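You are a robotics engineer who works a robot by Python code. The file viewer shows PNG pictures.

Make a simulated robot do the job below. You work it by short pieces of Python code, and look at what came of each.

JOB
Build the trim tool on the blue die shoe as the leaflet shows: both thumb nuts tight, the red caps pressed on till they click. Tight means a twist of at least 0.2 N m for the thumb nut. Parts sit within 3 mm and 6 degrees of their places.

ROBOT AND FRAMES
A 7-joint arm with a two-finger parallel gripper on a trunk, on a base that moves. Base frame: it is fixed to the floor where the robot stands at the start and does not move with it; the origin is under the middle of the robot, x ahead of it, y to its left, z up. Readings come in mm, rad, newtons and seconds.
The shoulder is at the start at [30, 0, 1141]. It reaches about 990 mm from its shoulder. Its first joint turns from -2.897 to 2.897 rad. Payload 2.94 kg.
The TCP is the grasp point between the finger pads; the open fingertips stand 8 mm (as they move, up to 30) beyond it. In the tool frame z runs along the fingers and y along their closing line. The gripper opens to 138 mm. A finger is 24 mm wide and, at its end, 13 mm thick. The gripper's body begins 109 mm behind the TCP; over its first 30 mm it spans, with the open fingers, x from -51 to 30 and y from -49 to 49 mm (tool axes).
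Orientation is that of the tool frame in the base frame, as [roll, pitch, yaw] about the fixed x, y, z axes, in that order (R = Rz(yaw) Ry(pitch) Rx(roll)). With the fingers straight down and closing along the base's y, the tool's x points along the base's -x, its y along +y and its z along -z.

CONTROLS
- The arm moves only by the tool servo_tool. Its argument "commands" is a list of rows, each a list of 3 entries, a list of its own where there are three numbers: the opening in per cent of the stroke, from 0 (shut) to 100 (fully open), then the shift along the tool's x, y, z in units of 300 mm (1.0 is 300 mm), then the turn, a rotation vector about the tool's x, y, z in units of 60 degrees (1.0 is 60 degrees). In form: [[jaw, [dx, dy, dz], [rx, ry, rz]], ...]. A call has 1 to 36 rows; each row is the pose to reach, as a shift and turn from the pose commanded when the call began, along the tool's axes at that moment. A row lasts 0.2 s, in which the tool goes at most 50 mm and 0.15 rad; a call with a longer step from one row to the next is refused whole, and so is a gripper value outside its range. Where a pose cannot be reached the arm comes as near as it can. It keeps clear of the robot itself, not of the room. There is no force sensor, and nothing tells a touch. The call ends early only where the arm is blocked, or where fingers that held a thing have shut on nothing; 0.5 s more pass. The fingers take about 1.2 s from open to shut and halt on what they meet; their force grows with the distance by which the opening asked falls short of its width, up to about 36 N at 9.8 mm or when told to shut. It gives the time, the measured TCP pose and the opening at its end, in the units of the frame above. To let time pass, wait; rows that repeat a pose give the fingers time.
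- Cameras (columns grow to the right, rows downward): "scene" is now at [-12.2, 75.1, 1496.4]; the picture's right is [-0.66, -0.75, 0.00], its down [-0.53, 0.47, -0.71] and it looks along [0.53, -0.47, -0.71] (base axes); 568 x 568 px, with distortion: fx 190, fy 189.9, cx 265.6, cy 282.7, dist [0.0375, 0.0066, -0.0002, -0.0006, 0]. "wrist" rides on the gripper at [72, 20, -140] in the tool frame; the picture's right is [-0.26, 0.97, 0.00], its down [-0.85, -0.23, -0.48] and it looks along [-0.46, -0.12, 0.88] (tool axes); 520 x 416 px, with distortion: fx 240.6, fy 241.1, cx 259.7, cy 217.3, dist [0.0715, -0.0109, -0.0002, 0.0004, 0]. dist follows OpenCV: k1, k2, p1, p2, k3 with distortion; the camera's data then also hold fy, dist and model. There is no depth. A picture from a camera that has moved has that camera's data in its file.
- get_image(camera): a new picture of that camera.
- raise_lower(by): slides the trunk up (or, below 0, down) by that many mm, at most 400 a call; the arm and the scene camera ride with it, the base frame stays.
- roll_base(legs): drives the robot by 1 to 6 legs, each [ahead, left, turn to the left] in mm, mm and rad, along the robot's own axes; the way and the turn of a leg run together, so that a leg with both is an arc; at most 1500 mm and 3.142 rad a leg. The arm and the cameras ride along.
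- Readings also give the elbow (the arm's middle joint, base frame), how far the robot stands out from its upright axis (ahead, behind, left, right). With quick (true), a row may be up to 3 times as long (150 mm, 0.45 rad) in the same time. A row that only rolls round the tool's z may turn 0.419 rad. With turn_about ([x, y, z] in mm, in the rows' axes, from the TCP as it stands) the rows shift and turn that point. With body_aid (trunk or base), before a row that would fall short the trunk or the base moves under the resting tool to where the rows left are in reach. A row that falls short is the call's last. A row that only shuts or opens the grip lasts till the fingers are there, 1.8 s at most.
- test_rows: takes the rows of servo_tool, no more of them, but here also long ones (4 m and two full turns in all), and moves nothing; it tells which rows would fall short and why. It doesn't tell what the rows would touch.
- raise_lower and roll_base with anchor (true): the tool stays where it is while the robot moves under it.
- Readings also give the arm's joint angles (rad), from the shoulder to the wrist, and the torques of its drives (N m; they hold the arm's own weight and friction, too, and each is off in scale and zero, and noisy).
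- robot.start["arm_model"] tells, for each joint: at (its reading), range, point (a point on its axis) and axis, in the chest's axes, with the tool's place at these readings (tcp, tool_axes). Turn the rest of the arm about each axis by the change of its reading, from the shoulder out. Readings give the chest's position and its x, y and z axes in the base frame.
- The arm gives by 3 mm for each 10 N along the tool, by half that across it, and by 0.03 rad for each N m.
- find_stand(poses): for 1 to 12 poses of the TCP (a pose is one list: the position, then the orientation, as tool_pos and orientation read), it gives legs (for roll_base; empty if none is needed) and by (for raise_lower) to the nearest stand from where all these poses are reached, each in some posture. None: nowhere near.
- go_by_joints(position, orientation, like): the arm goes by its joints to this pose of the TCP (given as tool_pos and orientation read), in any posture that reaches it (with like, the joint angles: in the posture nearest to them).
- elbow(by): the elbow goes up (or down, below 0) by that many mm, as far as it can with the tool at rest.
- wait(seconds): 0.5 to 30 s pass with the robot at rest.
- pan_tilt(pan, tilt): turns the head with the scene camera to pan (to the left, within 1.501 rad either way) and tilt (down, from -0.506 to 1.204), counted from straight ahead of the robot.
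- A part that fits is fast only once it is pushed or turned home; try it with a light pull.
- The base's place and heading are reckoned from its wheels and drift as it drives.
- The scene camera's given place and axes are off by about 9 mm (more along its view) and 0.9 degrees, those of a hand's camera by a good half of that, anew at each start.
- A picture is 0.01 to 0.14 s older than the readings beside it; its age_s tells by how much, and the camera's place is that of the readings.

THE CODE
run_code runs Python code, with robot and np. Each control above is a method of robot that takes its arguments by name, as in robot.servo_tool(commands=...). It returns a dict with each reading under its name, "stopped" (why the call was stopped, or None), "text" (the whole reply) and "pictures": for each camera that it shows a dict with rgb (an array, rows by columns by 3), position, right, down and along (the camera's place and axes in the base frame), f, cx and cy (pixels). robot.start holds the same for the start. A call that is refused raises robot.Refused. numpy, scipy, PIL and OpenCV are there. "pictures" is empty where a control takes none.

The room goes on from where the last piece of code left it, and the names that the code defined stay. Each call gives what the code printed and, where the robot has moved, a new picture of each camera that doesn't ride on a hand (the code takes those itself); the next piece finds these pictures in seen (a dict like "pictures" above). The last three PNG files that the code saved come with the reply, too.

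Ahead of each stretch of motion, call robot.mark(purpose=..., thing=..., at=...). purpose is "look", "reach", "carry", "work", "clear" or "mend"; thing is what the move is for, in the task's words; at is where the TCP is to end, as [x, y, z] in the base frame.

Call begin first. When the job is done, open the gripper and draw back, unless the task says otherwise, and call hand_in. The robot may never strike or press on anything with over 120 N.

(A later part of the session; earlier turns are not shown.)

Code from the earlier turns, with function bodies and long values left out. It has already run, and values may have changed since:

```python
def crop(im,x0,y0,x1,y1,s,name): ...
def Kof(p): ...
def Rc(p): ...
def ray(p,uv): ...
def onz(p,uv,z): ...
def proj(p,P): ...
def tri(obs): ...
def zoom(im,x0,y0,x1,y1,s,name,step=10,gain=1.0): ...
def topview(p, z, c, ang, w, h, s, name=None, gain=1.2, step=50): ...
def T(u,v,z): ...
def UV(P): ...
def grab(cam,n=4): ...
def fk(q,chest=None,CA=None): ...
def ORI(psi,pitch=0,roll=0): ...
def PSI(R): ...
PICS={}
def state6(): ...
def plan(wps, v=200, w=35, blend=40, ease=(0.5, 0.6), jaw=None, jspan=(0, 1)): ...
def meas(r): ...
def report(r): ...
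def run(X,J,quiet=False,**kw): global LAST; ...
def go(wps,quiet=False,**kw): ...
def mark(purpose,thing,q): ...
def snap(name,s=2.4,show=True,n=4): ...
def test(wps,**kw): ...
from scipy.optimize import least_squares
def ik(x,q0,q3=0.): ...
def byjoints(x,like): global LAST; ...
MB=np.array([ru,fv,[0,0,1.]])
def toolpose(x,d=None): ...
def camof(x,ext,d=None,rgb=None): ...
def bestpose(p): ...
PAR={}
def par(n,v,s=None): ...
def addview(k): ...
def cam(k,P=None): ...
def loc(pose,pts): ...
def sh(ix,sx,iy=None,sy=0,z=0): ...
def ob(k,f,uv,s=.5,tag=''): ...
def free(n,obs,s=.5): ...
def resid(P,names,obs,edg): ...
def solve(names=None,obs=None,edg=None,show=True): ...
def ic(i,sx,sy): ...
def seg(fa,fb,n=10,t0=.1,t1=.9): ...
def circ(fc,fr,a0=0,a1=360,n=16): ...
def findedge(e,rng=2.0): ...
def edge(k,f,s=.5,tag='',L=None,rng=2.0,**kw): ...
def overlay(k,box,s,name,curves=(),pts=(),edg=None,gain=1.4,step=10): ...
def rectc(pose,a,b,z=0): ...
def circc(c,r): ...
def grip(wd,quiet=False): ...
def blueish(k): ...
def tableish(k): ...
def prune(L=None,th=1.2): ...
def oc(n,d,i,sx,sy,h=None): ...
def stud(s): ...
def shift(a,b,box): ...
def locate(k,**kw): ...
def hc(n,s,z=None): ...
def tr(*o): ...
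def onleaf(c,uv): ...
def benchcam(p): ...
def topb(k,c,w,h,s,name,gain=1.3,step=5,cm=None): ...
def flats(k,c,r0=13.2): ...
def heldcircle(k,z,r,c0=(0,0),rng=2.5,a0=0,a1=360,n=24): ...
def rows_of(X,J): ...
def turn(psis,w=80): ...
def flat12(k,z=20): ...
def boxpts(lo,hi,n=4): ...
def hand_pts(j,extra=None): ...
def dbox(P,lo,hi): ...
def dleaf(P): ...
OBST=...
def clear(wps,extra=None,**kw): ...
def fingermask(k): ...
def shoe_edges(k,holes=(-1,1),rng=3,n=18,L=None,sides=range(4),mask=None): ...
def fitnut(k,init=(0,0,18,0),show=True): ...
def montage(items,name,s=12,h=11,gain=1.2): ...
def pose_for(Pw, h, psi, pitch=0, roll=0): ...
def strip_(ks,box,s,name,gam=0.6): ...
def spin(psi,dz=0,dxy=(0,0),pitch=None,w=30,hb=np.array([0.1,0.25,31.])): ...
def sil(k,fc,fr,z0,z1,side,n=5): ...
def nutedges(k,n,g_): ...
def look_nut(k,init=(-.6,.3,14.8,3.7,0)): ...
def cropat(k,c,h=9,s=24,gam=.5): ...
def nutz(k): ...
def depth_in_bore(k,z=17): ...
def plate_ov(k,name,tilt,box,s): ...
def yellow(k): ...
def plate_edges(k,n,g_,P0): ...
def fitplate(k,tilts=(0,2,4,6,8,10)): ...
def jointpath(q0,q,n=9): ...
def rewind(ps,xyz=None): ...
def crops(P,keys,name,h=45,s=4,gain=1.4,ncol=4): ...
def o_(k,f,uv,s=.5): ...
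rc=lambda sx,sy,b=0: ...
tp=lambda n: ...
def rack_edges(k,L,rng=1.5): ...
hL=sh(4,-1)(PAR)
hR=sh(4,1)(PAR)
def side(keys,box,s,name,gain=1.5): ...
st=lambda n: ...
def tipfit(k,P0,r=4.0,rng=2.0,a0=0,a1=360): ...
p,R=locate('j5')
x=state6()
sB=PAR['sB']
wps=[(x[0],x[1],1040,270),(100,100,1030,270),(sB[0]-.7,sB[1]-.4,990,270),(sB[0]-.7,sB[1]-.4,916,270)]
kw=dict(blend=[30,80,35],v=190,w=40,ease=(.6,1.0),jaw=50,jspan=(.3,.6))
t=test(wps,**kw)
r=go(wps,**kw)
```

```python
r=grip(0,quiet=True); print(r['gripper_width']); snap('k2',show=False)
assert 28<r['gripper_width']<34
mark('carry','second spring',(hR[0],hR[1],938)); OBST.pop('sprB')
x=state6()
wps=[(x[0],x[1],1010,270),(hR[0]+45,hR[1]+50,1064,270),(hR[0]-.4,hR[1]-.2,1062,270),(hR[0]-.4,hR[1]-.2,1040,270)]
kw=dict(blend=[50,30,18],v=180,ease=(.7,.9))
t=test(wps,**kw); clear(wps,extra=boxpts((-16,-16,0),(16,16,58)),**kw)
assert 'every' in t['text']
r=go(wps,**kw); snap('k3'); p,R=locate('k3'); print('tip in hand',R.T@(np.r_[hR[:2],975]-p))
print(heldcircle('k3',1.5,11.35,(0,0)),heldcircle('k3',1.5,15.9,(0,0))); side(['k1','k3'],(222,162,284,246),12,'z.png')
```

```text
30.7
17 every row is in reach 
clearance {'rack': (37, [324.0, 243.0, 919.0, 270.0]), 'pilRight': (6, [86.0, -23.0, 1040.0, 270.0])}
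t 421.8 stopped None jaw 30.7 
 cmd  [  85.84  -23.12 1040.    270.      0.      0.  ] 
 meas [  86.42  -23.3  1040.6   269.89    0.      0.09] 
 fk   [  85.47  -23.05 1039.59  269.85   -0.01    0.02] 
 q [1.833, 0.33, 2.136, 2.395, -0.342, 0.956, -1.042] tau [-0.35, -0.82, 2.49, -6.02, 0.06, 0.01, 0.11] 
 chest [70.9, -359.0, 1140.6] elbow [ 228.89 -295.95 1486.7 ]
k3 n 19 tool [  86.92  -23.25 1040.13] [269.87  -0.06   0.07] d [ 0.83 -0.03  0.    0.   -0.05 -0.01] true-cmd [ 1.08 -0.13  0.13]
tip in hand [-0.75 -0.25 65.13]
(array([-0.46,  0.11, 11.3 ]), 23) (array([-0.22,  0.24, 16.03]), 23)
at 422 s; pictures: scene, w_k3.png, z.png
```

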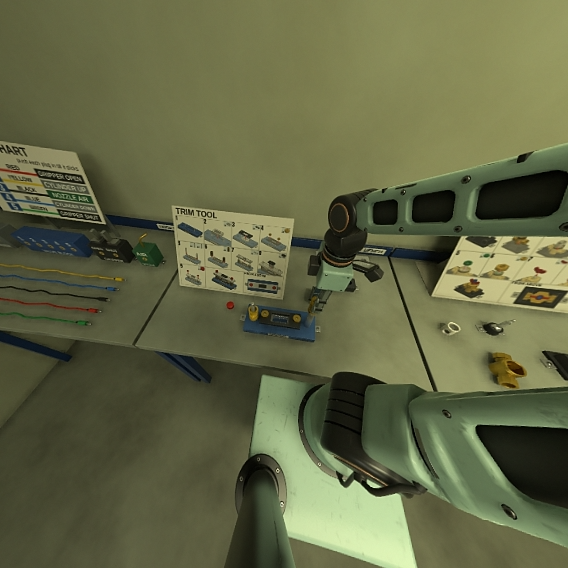

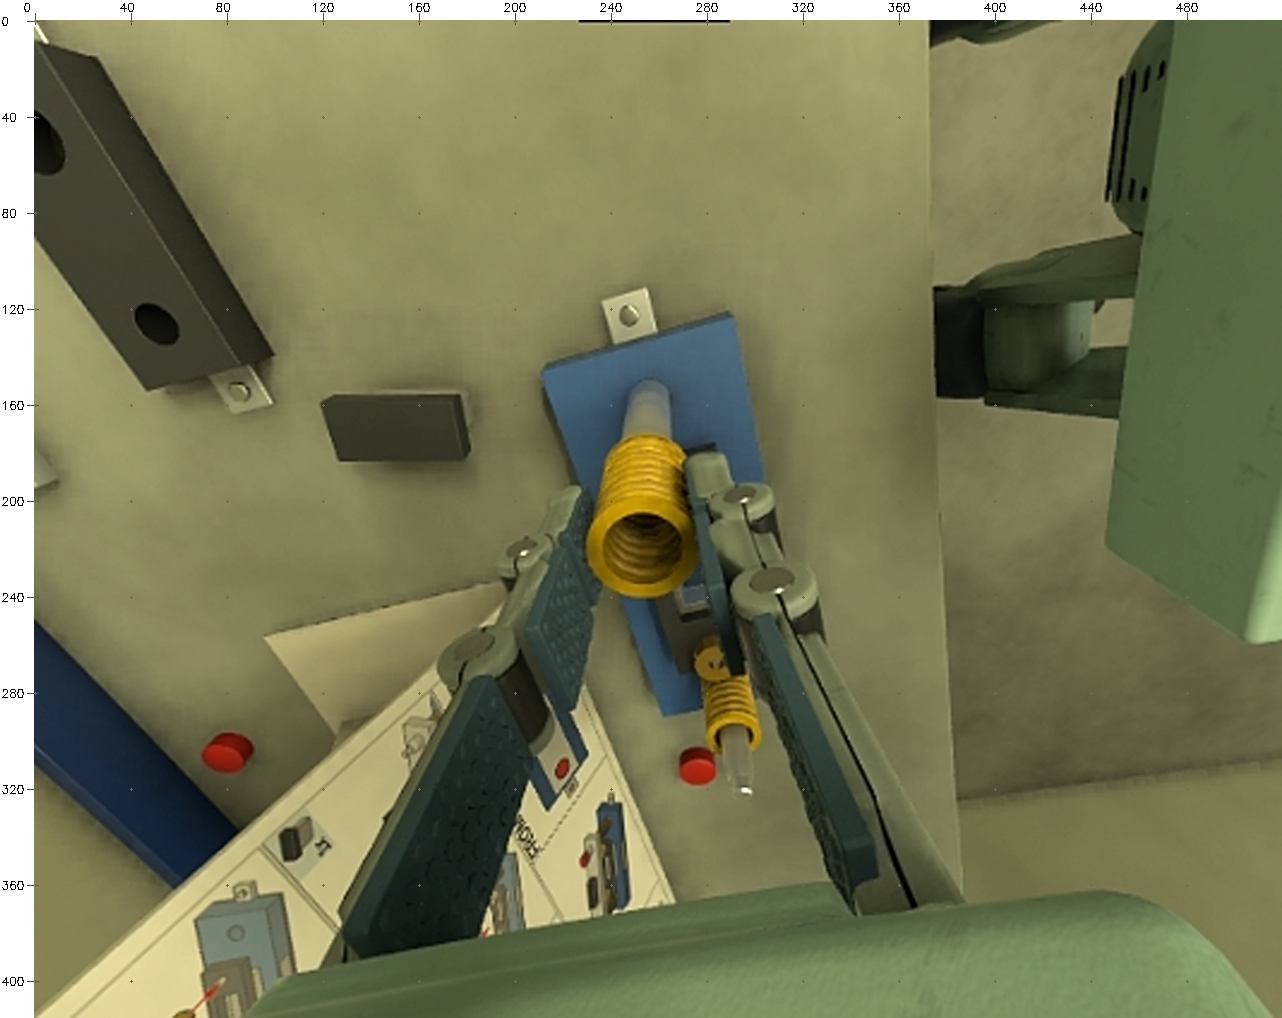

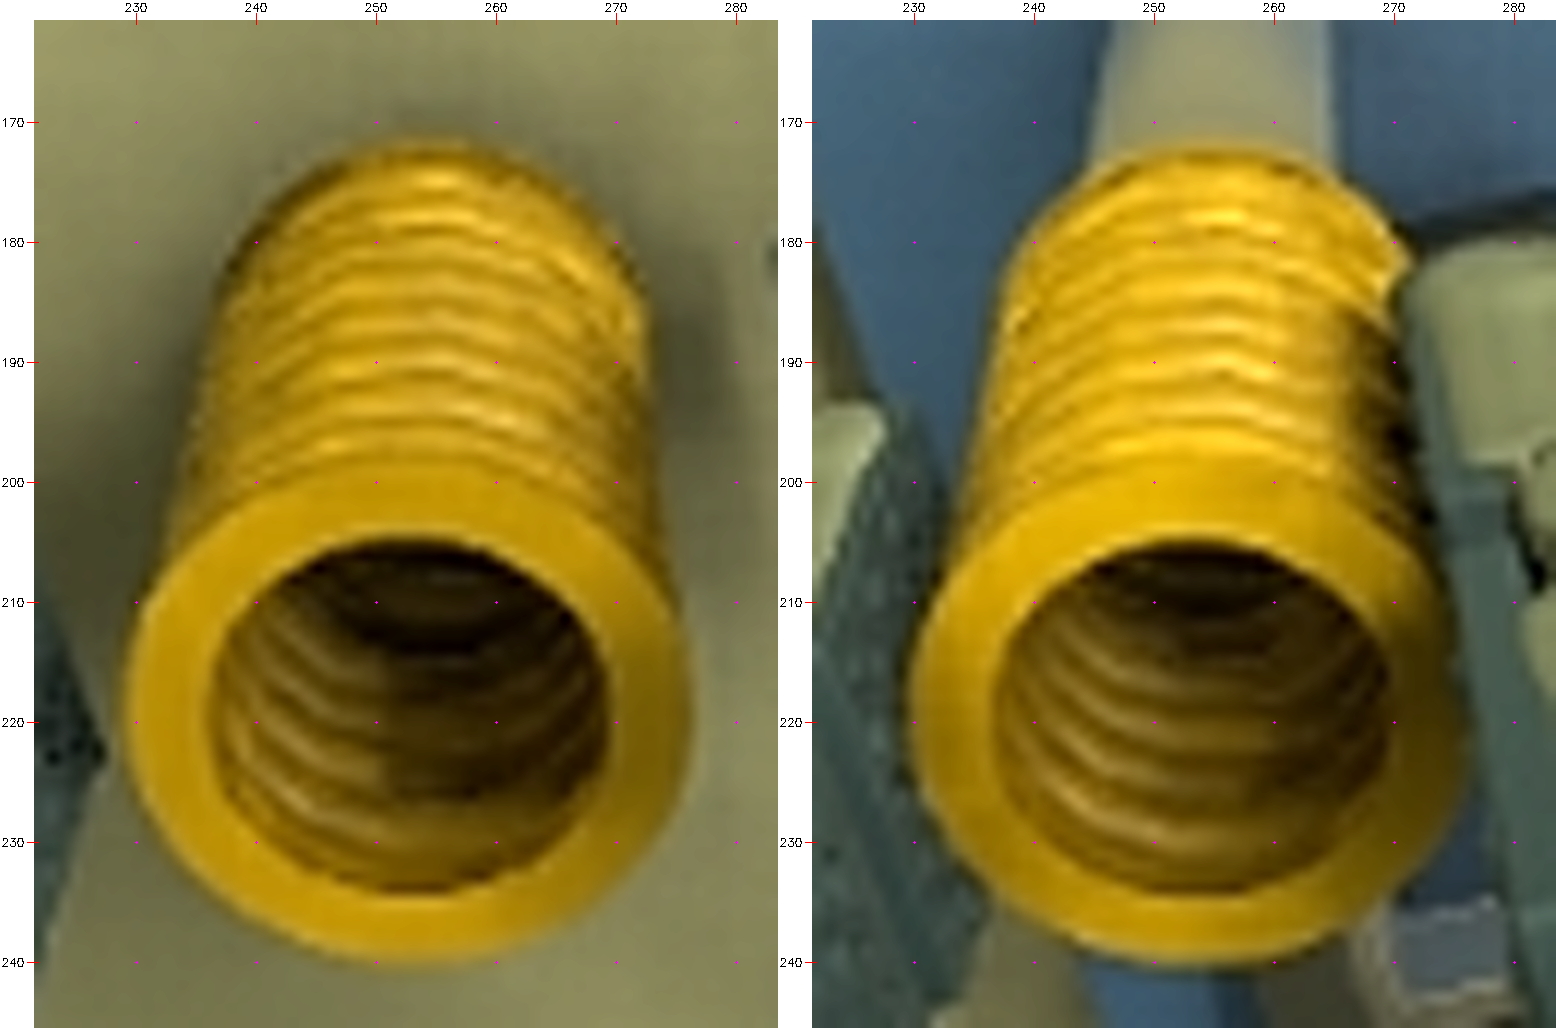

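```python
x=state6()
wps=[(x[0]-.2,x[1]+.5,1032,270),(x[0]-.2,x[1]+.3,937.2,270)]; t=test(wps); assert 'every' in t['text']
r=go(wps,v=55,ease=(.8,.8),blend=4); print(r['chest axes'][2])
snap('k4'); p,R=locate('k4'); print('axis in hand',R.T@(np.r_[hR[:2],936]-p)); print(heldcircle('k4',1.5,15.9,(0,0),a0=-120,a1=140),tipfit('k4',(86.2,-22.7,975),a0=70,a1=300))
```

```text
6 every row is in reach 
t 425.2 stopped None jaw 30.7 
 cmd  [ 85.64 -22.82 937.2  270.     0.     0.  ] 
 meas [ 85.28 -21.74 938.1  269.89  -0.11   0.09] 
 fk   [ 85.33 -22.98 937.42 269.98  -0.12  -0.  ] 
 q [0.984, 0.257, 1.208, 2.519, -0.454, 0.578, -0.974] tau [-0.48, -6.57, 1.92, -3.92, 0.04, 0.18, 0.12] 
 chest [70.6, -358.9, 1140.9] elbow [ 196.83 -212.57 1486.3 ]
[-0.0002, 0.0001, 1.0]
k4 n 6 tool [ 85.83 -22.38 938.24] [269.95  -0.13   0.08] d [ 0.    0.15  0.05  0.01 -0.   -0.  ] true-cmd [0.19 0.44 1.04]
axis in hand [0.41 0.54 2.24]
(array([-0.24,  0.42, 15.95]), 21) (array([ 86.27, -22.85,   4.93]), 20)
at 425 s; pictures: scene, w_k4.png
```

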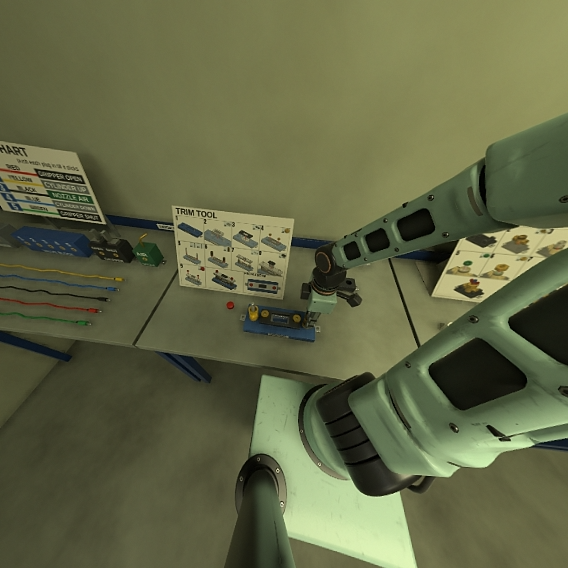

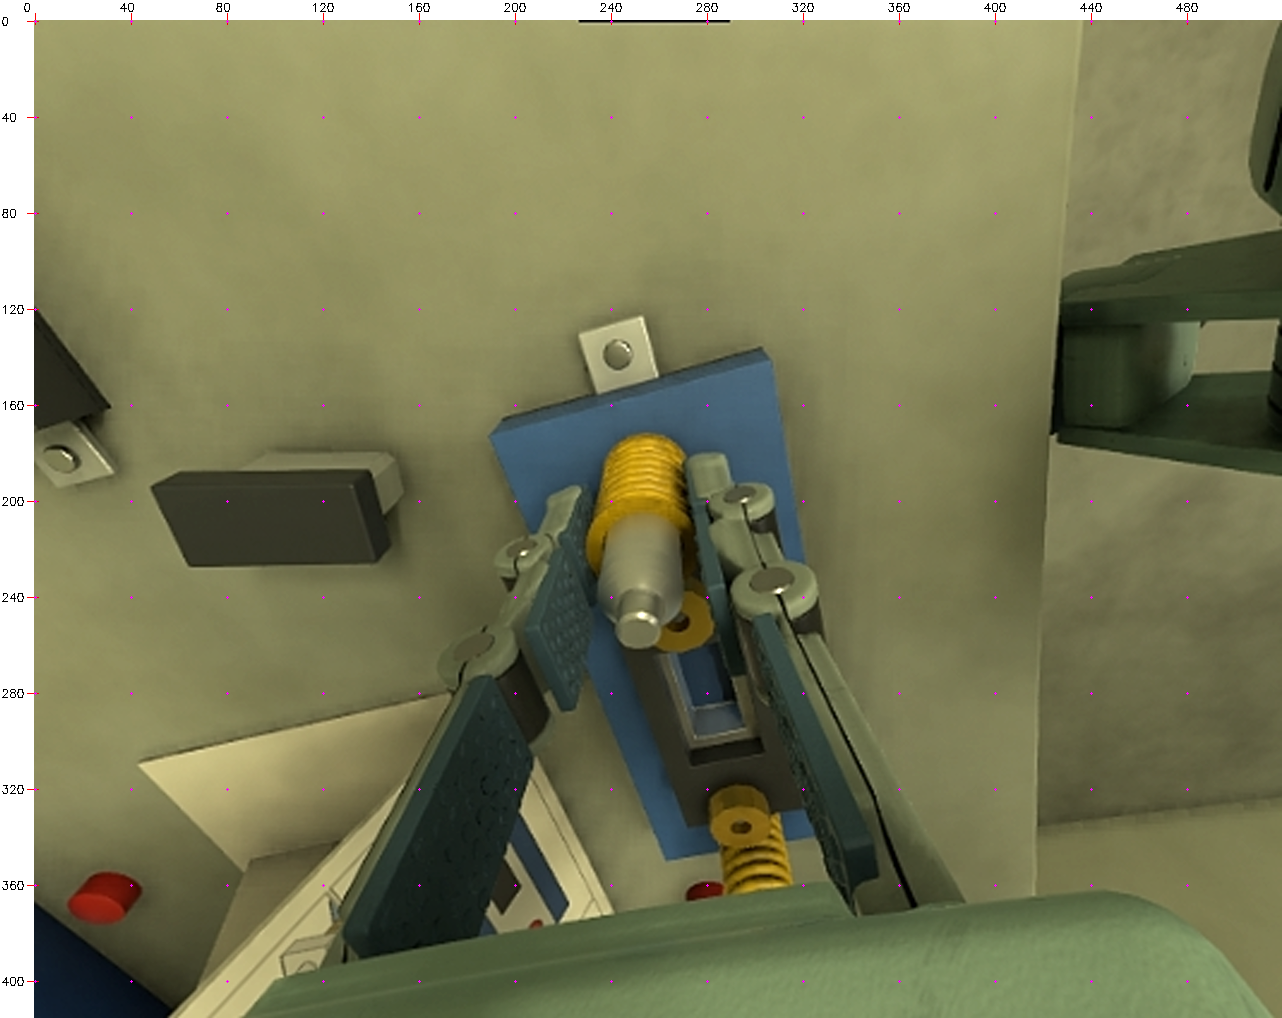

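```python
par('top',[239.5,339.5,873.3,0]); par('tpd',[120,27,94.15,9,11.5,29,11]); par('tph',[14.3])
C=lambda sx,sy,b=0:(lambda P:loc(P['top'],[sx*P['tpd'][0],sy*P['tpd'][1],-b*P['tph'][0]]))
S_=lambda sx,sy:(lambda P:loc(P['top'],[sx*P['tpd'][5],sy*P['tpd'][6],0]))
H=lambda s:(lambda P:loc(P['top'],[s*P['tpd'][2],0,0]))
O=[]
o_('h2',C(1,-1),(104.5,282));o_('h2',C(1,1),(117,314.3));o_('h2',C(-1,1),(301.5,311.3));o_('h2',H(1),(130.8,298.7));o_('h2',H(-1),(283,296.2))
o_('k1',C(1,1),(93.5,196));o_('k1',C(1,-1),(155.5,180));o_('k1',C(-1,1),(203.5,365));o_('k1',H(1),(139.7,213));o_('k1',H(-1),(217,348.7))
o_('d1',C(-1,1),(191.5,88.7));o_('d1',C(-1,-1),(245.5,73));o_('d1',H(-1),(209,50))
o_('i1',S_(1,-1),(242,290));o_('i1',S_(-1,-1),(283.3,290));o_('i1',S_(1,1),(243,302.3));o_('i1',S_(-1,1),(283,302.3))
N=['top','tpd','tph','d_k1']; solve(N,O,[],show=False)
for g in(1.8,1.0):
    L=[]
    E=lambda k,a,b,t0=.1,t1=.9,n=8: edge(k,seg(a,b,n,t0,t1),L=L,rng=g)
    E('h2',C(1,-1),C(1,1));E('h2',C(1,1),C(-1,1),.55,.95);E('h2',C(1,1),C(-1,1),.02,.2,4);E('h2',C(-1,-1),C(-1,1),.2,.9);E('h2',C(1,-1),C(-1,-1),.02,.28,4);E('h2',C(1,-1),C(-1,-1),.65,.95,4)
    E('k1',C(1,-1),C(1,1));E('k1',C(1,1),C(-1,1),.02,.3);E('k1',C(-1,-1),C(-1,1));E('k1',C(1,-1),C(-1,-1),.55,.95);E('k1',C(1,-1,1),C(-1,-1,1),.6,.95);E('k1',C(1,-1,1),C(-1,-1,1),.01,.13,4);E('k1',C(1,-1),C(-1,-1),.01,.13,4)
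    E('d1',C(-1,-1),C(-1,1));E('d1',C(-1,1),C(1,1),.02,.3);E('d1',C(-1,-1),C(1,-1),.02,.28)
    for a,b in(((1,-1),(-1,-1)),((1,1),(-1,1)),((1,-1),(1,1)),((-1,-1),(-1,1))): E('i1',S_(*a),S_(*b),.2,.8,5)
    for k,s in(('h2',1),('h2',-1),('k1',1),('k1',-1),('d1',-1),('h1',-1)): edge(k,circ(H(s),lambda P,s=s:P['tpd'][3 if s<0 else 4],n=14),L=L,rng=g,w=.5)
    solve(N,O,L,show=False); prune(L,.9); solve(N,O,L)
print(H(-1)(PAR),H(1)(PAR))
def topcurves(P): return [rectc(P['top'],*P['tpd'][:2]),rectc(P['top'],*P['tpd'][:2],-P['tph'][0]),rectc(P['top'],*P['tpd'][5:7])]+[circ(H(s),lambda P,s=s:P['tpd'][3 if s<0 else 4],0,359,30)(P) for s in(-1,1)]
overlay('k1',(80,165,260,375),6,'z.png',curves=topcurves(PAR),edg=L)
print('rail', onz(cam('k1'),(60,182),859), onz(cam('k1'),(140,288),859), onz(cam('h2'),(250,318.5),859), onz(cam('h2'),(100,322),859))
```

```text
rms 0.449
  top [239.34 340.   872.79   0.39] +- [0.09 0.14 0.17 0.06]
  tpd [118.03  27.06  94.04   8.65  11.17  25.68  10.6 ] +- [0.11 0.08 0.11 0.08 0.1  0.18 0.24]
  tph [12.69] +- [0.4]
  d_k1 [-0.06  0.1   0.65  0.03  0.04  0.01] +- [0.25 0.23 0.34 0.08 0.07 0.06]
rms 0.459
  top [239.33 340.01 872.81   0.39] +- [0.09 0.14 0.17 0.06]
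  tpd [118.02  27.06  94.04   8.65  11.17  25.69  10.62] +- [0.11 0.08 0.11 0.08 0.1  0.18 0.24]
  tph [12.78] +- [0.4]
  d_k1 [-0.04  0.11  0.68  0.03  0.03  0.01] +- [0.25 0.23 0.34 0.08 0.07 0.06]
[145.29 339.37 872.81] [333.37 340.66 872.81]
rail [371.87 397.21 859.  ] [246.89 393.09 859.  ] [188.94 396.   859.  ] [394.59 396.66 859.  ]
at 425 s; pictures: z.png
```

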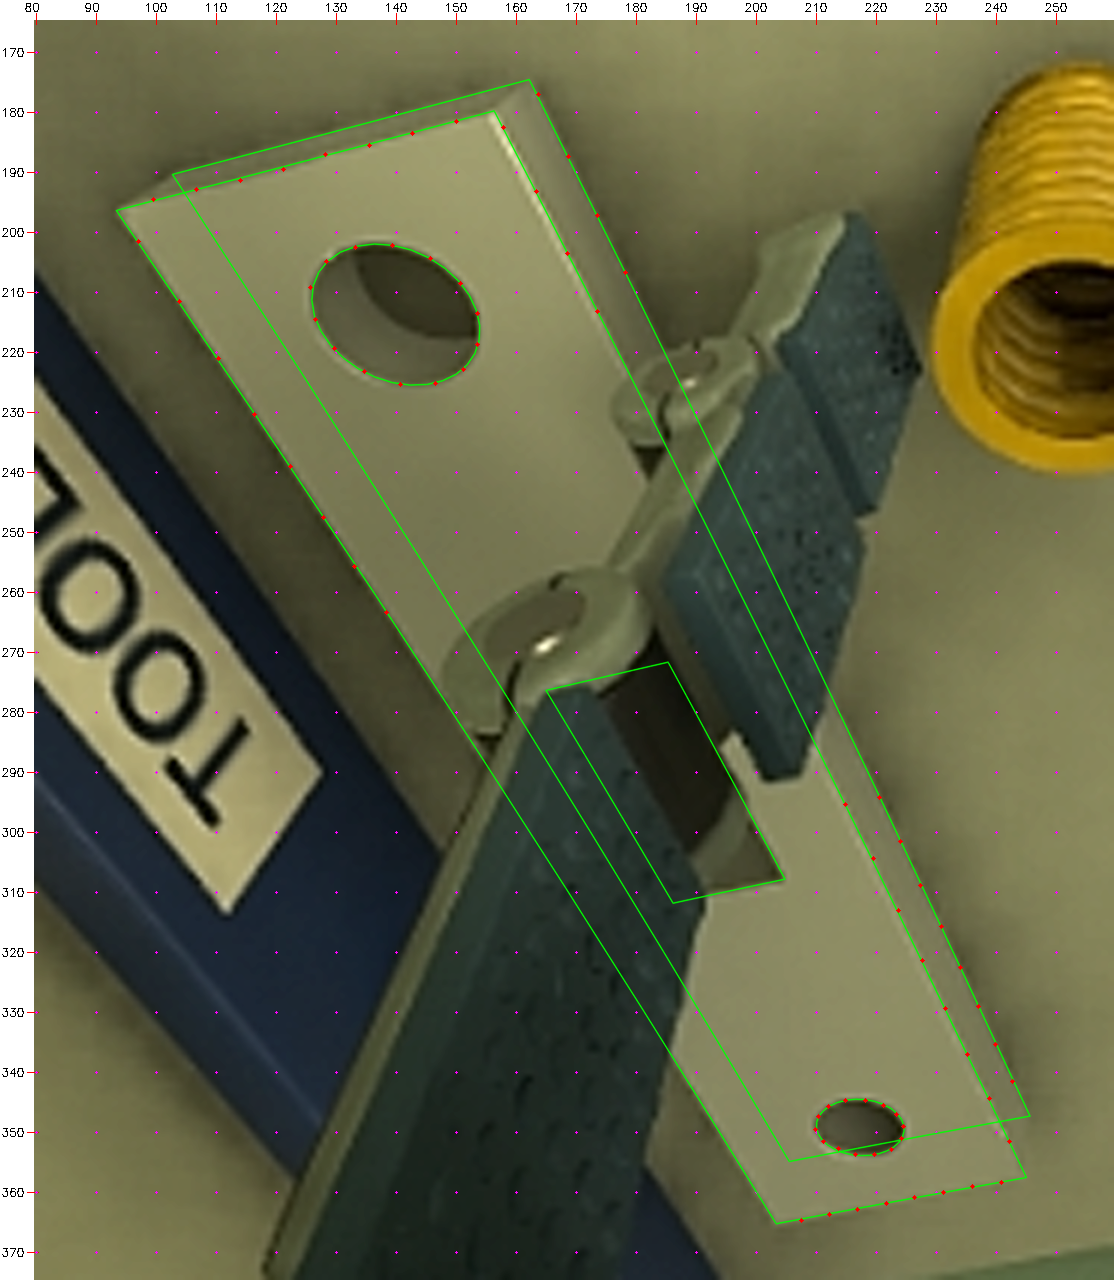

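```python
def onx(k,uv,x):
    c=cam('T:'+k); d=ray(c,uv); d=d if np.ndim(d)==1 else d[0]
    return c['position']+d*(x-c['position'][0])/d[0]
zoom(PICS['k1']['rgb'],100,165,400,385,5,'z.png',20,1.6)
for k in('a5','b1'): print(k,PICS[k]['r']['gripper_width'])
zoom(PICS['b1']['rgb'],100,165,400,385,5,'z1.png',20,1.6)
```

```text
a5 46.1
b1 69.7
at 425 s; pictures: z.png, z1.png
```

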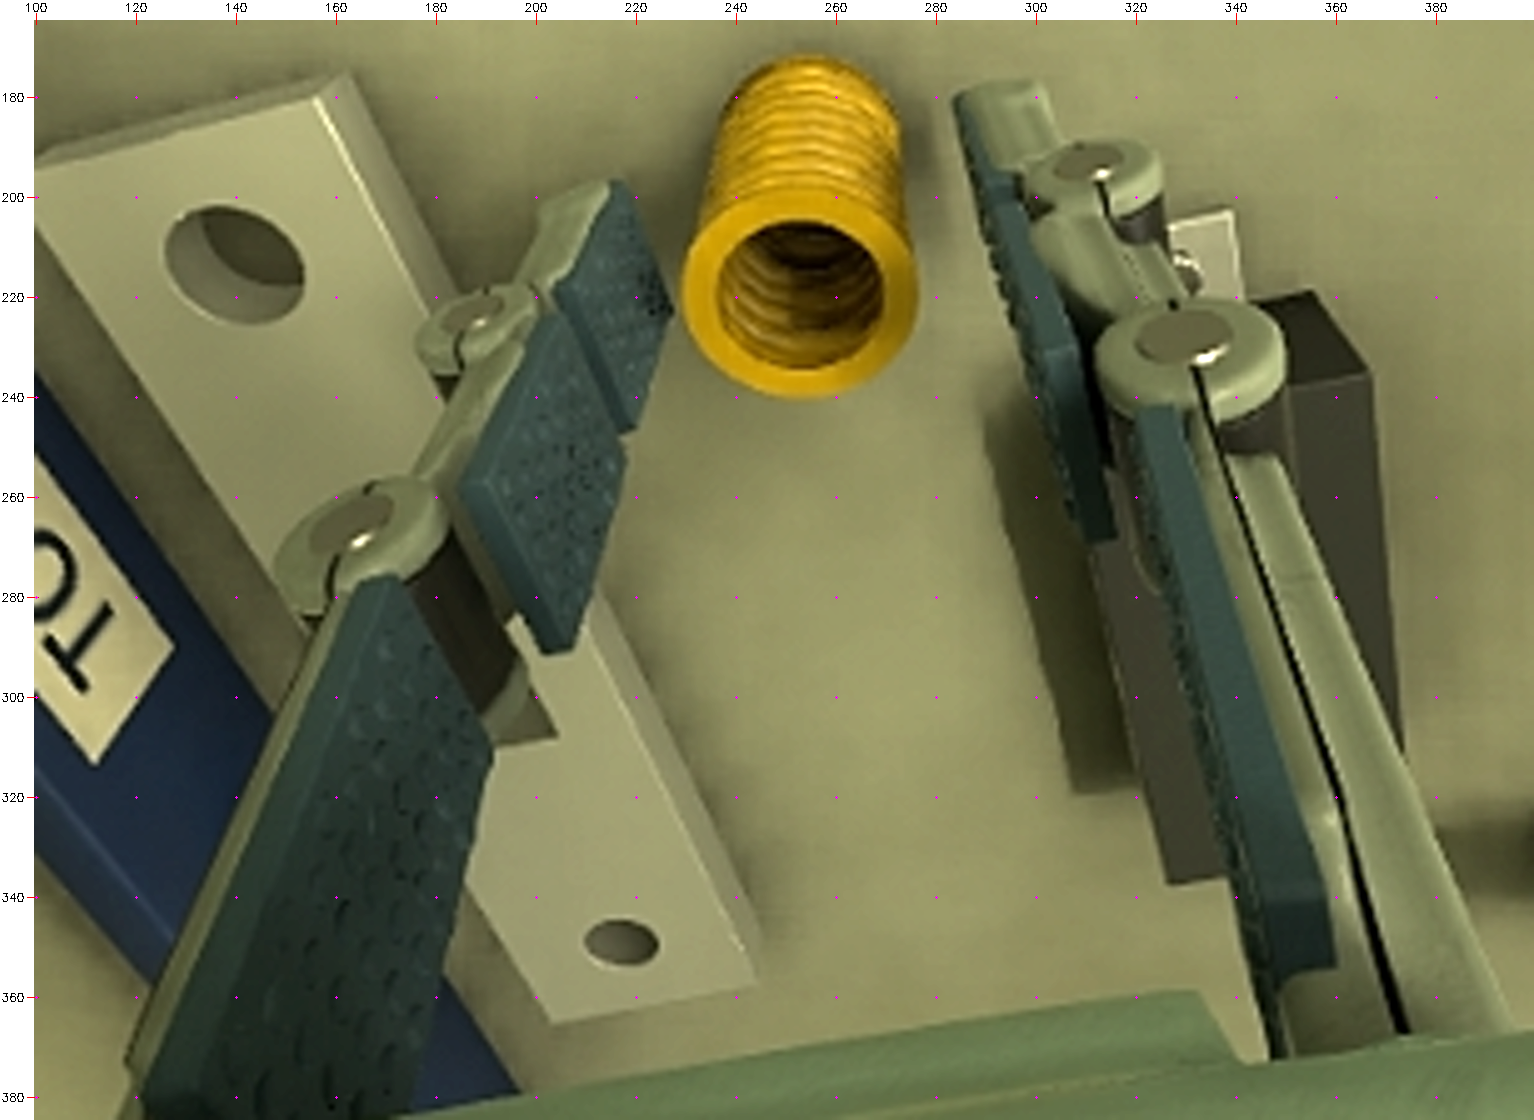

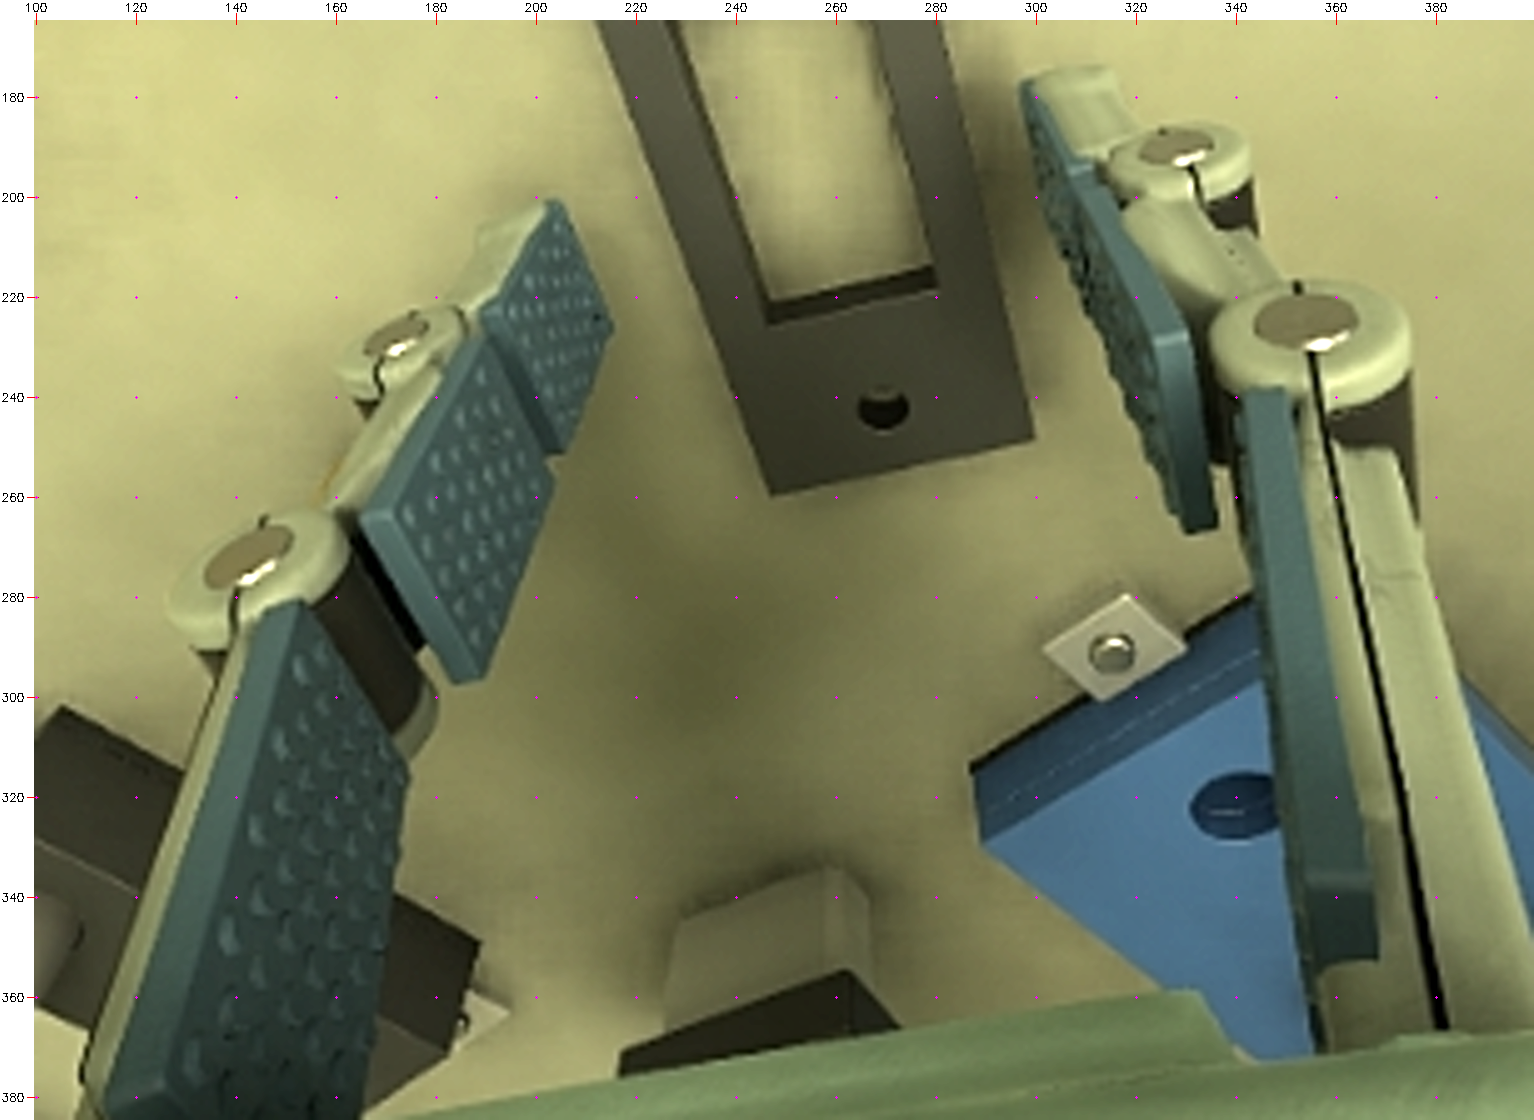

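```python
def onx(k,uv,x):
    o,d=ray(cam('T:'+k),uv); return o+d*(x-o[0])/d[0]
def sym(k,a,b):
    f=lambda X:np.r_[proj(cam('T:'+k),X*[1,-1,1])[0]-a,proj(cam('T:'+k),X)[0]-b]
    s=least_squares(f,np.array([12.,30,0])); return s.x,np.abs(s.fun).max().round(2)
for k,(a,b),o in(('k1',((187,222.7),(310.5,192.8)),(326,197)),('k1',((163,264.5),(329.5,228)),(349.5,231)),('b1',((172,227),(328,190)),(343.5,193)),('b1',((143,271.5),(354,225)),(375,228))):
    X,e=sym(k,a,b); print(k,X,e,'outer',onx(k,o,X[0]-2))
print('pad joints',sym('k1',(204.5,221),(290,197)),sym('k1',(189,257),(302,230)),sym('k1',(217,197),(283.5,180)))
```

```text
k1 [12.68 39.44 -6.01] 0.11 outer [ 10.68  46.79 -12.35]
k1 [ 12.3   40.44 -46.02] 0.46 outer [ 10.3   48.05 -48.96]
b1 [12.33 49.42 -6.8 ] 0.47 outer [ 10.33  56.61 -11.91]
b1 [ 11.73  50.67 -47.08] 0.32 outer [  9.73  58.2  -49.88]
pad joints (array([13.33, 27.16, -8.56]), np.float64(1.54)) (array([ 11.43,  28.59, -42.32]), np.float64(0.7)) (array([11.2 , 25.92, 29.91]), np.float64(0.04))
at 425 s; pictures: none, as the robot has not moved
```

```python
x=state6(); mark('clear','second spring',(x[0],x[1],1030)); grip(46,quiet=True)
snap('k5',show=False); locate('k5')
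OBST['sprR']=lambda P:dbox(P,(70,-39,860),(102,-7,937))
tc=PAR['top']; mark('reach','top plate',(tc[0],tc[1],890))
wps=[(x[0],x[1],1035,270),(tc[0]-.7,tc[1]-2.5,1010,270.4),(tc[0]-.7,tc[1]-2.5,940,270.4)]
kw=dict(blend=[28,45],v=190,w=40,ease=(.6,1.1),jaw=62,jspan=(.3,.7))
t=test(wps,**kw); clear(wps,**kw); assert 'every' in t['text']
r=go(wps,**kw); snap('l1'); addview('l1'); print(PICS['l1']['x'])
```

```text
k5 n 17 tool [ 85.87 -22.4  936.77] [269.91  -0.12   0.06] d [ 0.17  0.19 -0.2   0.   -0.03 -0.02] true-cmd [ 0.23  0.42 -0.43]
19 every row is in reach 
clearance {'wall': (12, [239.0, 337.0, 963.0, 270.0]), 'rail': (8, [239.0, 338.0, 942.0, 270.0]), 'punch': (44, [86.0, -23.0, 937.0, 270.0]), 'tool': (10, [86.0, -23.0, 949.0, 270.0]), 'pilRight': (0, [86.0, -23.0, 937.0, 270.0]), 'sprR': (0, [86.0, -23.0, 937.0, 270.0])}
t 430.5 stopped None jaw 61.8 
 cmd  [238.63 337.51 940.   270.4    0.     0.  ] 
 meas [239.23 337.09 940.7  270.12   0.17  -0.15] 
 fk   [239.32 337.84 939.97 270.08   0.13  -0.05] 
 q [0.545, 1.068, 0.798, 1.066, -0.716, 1.264, -1.405] tau [0.95, -32.75, 4.47, -5.06, -0.02, 0.03, 0.09] 
 chest [70.9, -359.0, 1140.8] elbow [ 274.96   -3.27 1291.7 ]
[239.4  337.51 940.27 270.1    0.17  -0.09]
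at 430 s; pictures: scene, w_l1.png
```

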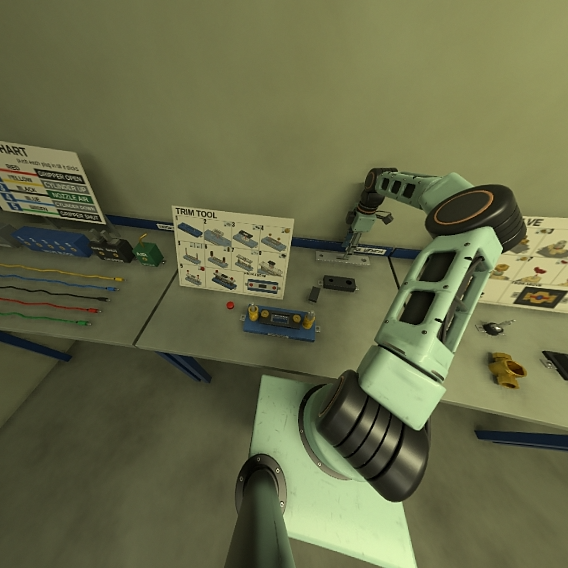

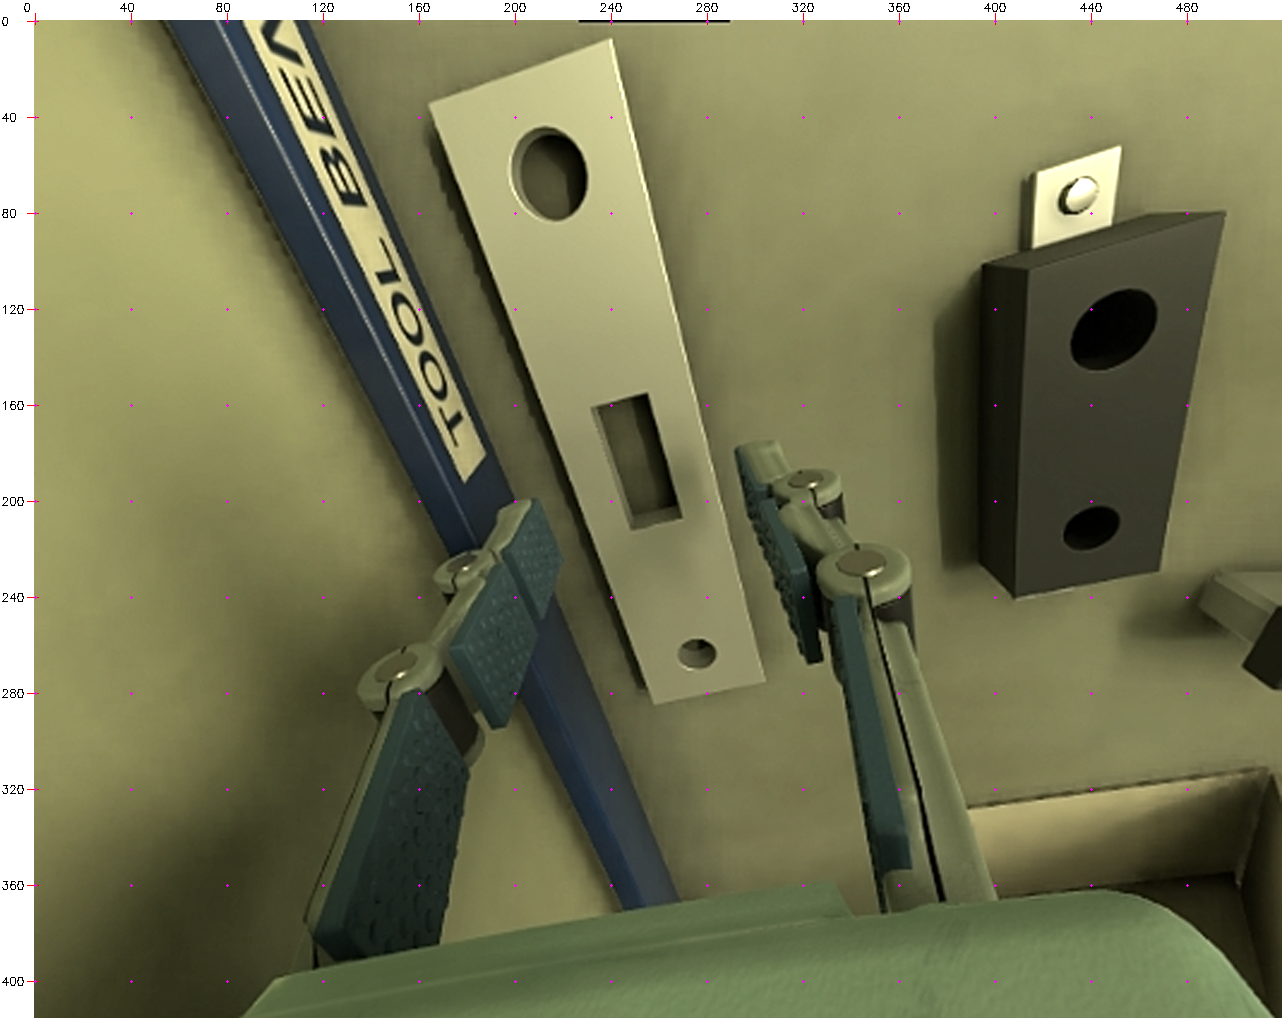

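```python
OTP,LTP=O,L
def top_edges(k,g,n='top',hide=None):
    L=[]; C=lambda sx,sy:(lambda P:loc(P[n],[sx*P['tpd'][0],sy*P['tpd'][1],0])); S_=lambda sx,sy:(lambda P:loc(P[n],[sx*P['tpd'][5],sy*P['tpd'][6],0])); H=lambda s:(lambda P:loc(P[n],[s*P['tpd'][2],0,0]))
    E=lambda a,b,t0=.1,t1=.9,m=8: edge(k,seg(a,b,m,t0,t1),L=L,rng=g)
    E(C(1,-1),C(1,1));E(C(-1,-1),C(-1,1))
    for sy in(-1,1):
        if hide is None: E(C(1,sy),C(-1,sy),.03,.97,16)
        else: E(C(1,sy),C(-1,sy),.03,.38,8); E(C(1,sy),C(-1,sy),.75,.97,5) if sy>0 else None
    for a,b in(((1,-1),(-1,-1)),((1,1),(-1,1)),((1,-1),(1,1)),((-1,-1),(-1,1))): E(S_(*a),S_(*b),.2,.8,5)
    a_=np.radians(np.arange(0,360,20.))
    for s in(-1,1): edge(k,lambda P,dt=0,s=s:loc(P[n],np.stack([s*P['tpd'][2]+P['tpd'][3 if s<0 else 4]*np.cos(a_+dt),P['tpd'][3 if s<0 else 4]*np.sin(a_+dt),0*a_],1)),L=L,rng=g,w=.5)
    return L
N=['top','tpd','tph','d_k1','d_l1']
for g in(2,1):
    L=top_edges('l1',g); solve(N,OTP,LTP+L,show=False); prune(L,.9); solve(N,OTP,LTP+L,show=(g==1))
LTP=LTP+L
p,R=toolpose(PICS['l1']['x'],PAR['d_l1']); print(p,PSI(MB.T@R),'centre in hand',R.T@(PAR['top'][:3]-p))
ln=lambda v,z:np.stack([np.linspace(0,380,30),np.full(30,v),np.full(30,z)],1)
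overlay('l1',(40,0,330,300),4.5,'z.png',curves=topcurves(PAR)+[ln(396,859),ln(396,909),ln(406,909)],edg=L,step=20)
```

```text
rms 0.425
  top [239.32 340.02 872.8    0.39] +- [0.09 0.13 0.16 0.05]
  tpd [117.95  27.04  94.06   8.64  11.21  25.74  10.72] +- [0.11 0.06 0.09 0.07 0.06 0.12 0.13]
  tph [12.79] +- [0.39]
  d_k1 [-0.11  0.14  0.63  0.03  0.03  0.01] +- [0.24 0.23 0.33 0.08 0.06 0.06]
  d_l1 [ 0.36 -0.4   0.42 -0.01 -0.06  0.02] +- [0.18 0.16 0.22 0.08 0.08 0.06]
[239.76 337.11 940.69] [270.12   0.11  -0.1 ] centre in hand [-0.3  -3.03 67.88]
at 430 s; pictures: z.png
```

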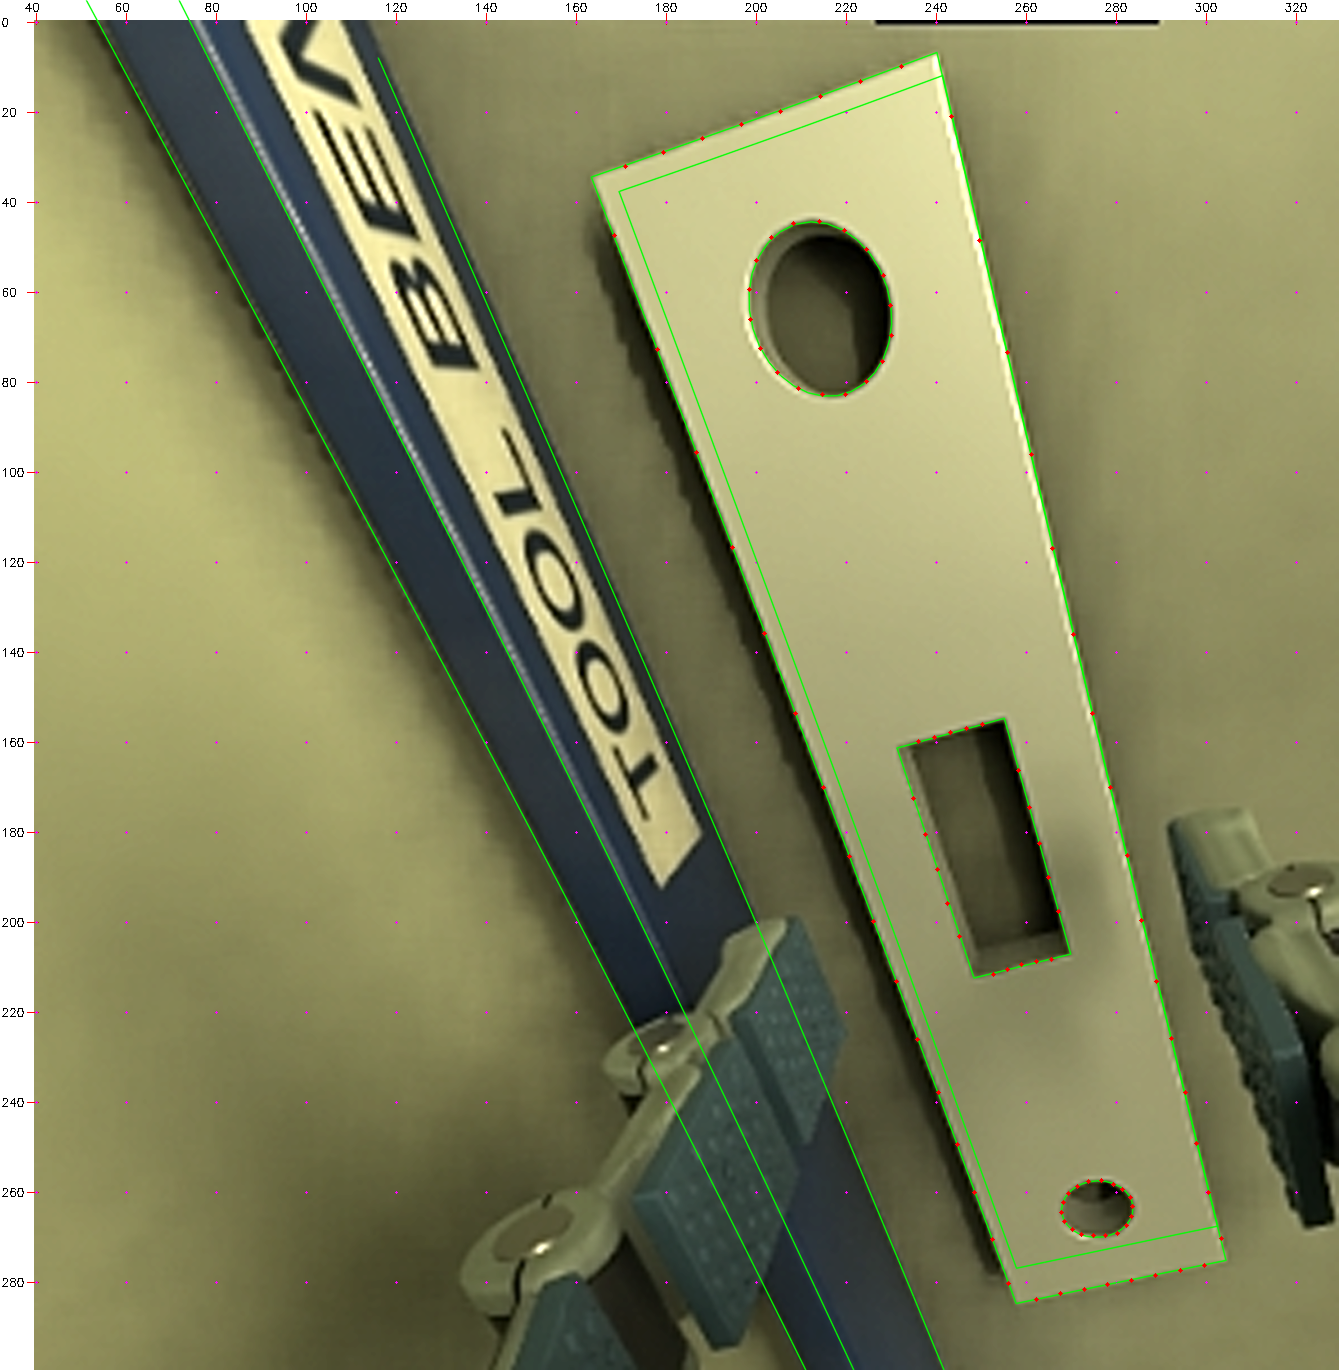

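```python
r=go([(237.1,339.4,925,270.6),(237.1,339.4,890.3,270.6)],v=55,ease=(.4,.7),blend=8)
snap('l2',show=False); addview('l2')
for g in(2,1):
    L=top_edges('l2',g,hide=1); solve(['d_l2'],[],L,show=False); prune(L,.9); solve(['d_l2'],[],L,show=False)
p,R=toolpose(PICS['l2']['x'],PAR['d_l2']); print(p,PSI(MB.T@R),'centre in hand',R.T@(PAR['top'][:3]-p), r['chest axes'][2])
overlay('l2',(100,0,400,340),3.5,'z.png',curves=topcurves(PAR),edg=L,step=20)
```

```text
t 432.4 stopped None jaw 61.8 
 cmd  [237.1 339.4 890.3 270.6   0.    0. ] 
 meas [236.64 340.24 889.6  270.58   0.29  -0.03] 
 fk   [236.44 339.34 889.81 270.65   0.23   0.03] 
 q [0.539, 1.141, 0.791, 1.079, -0.764, 1.194, -1.388] tau [0.48, -32.19, 4.62, -5.21, 0.0, 0.0, 0.04] 
 chest [69.7, -359.5, 1139.2] elbow [ 281.09    6.   1265.8 ]
[237.9  339.54 890.36] [270.64   0.15   0.01] centre in hand [ 1.47 -0.46 17.55] [0.0, 0.0, 1.0]
at 432 s; pictures: scene, z.png
```

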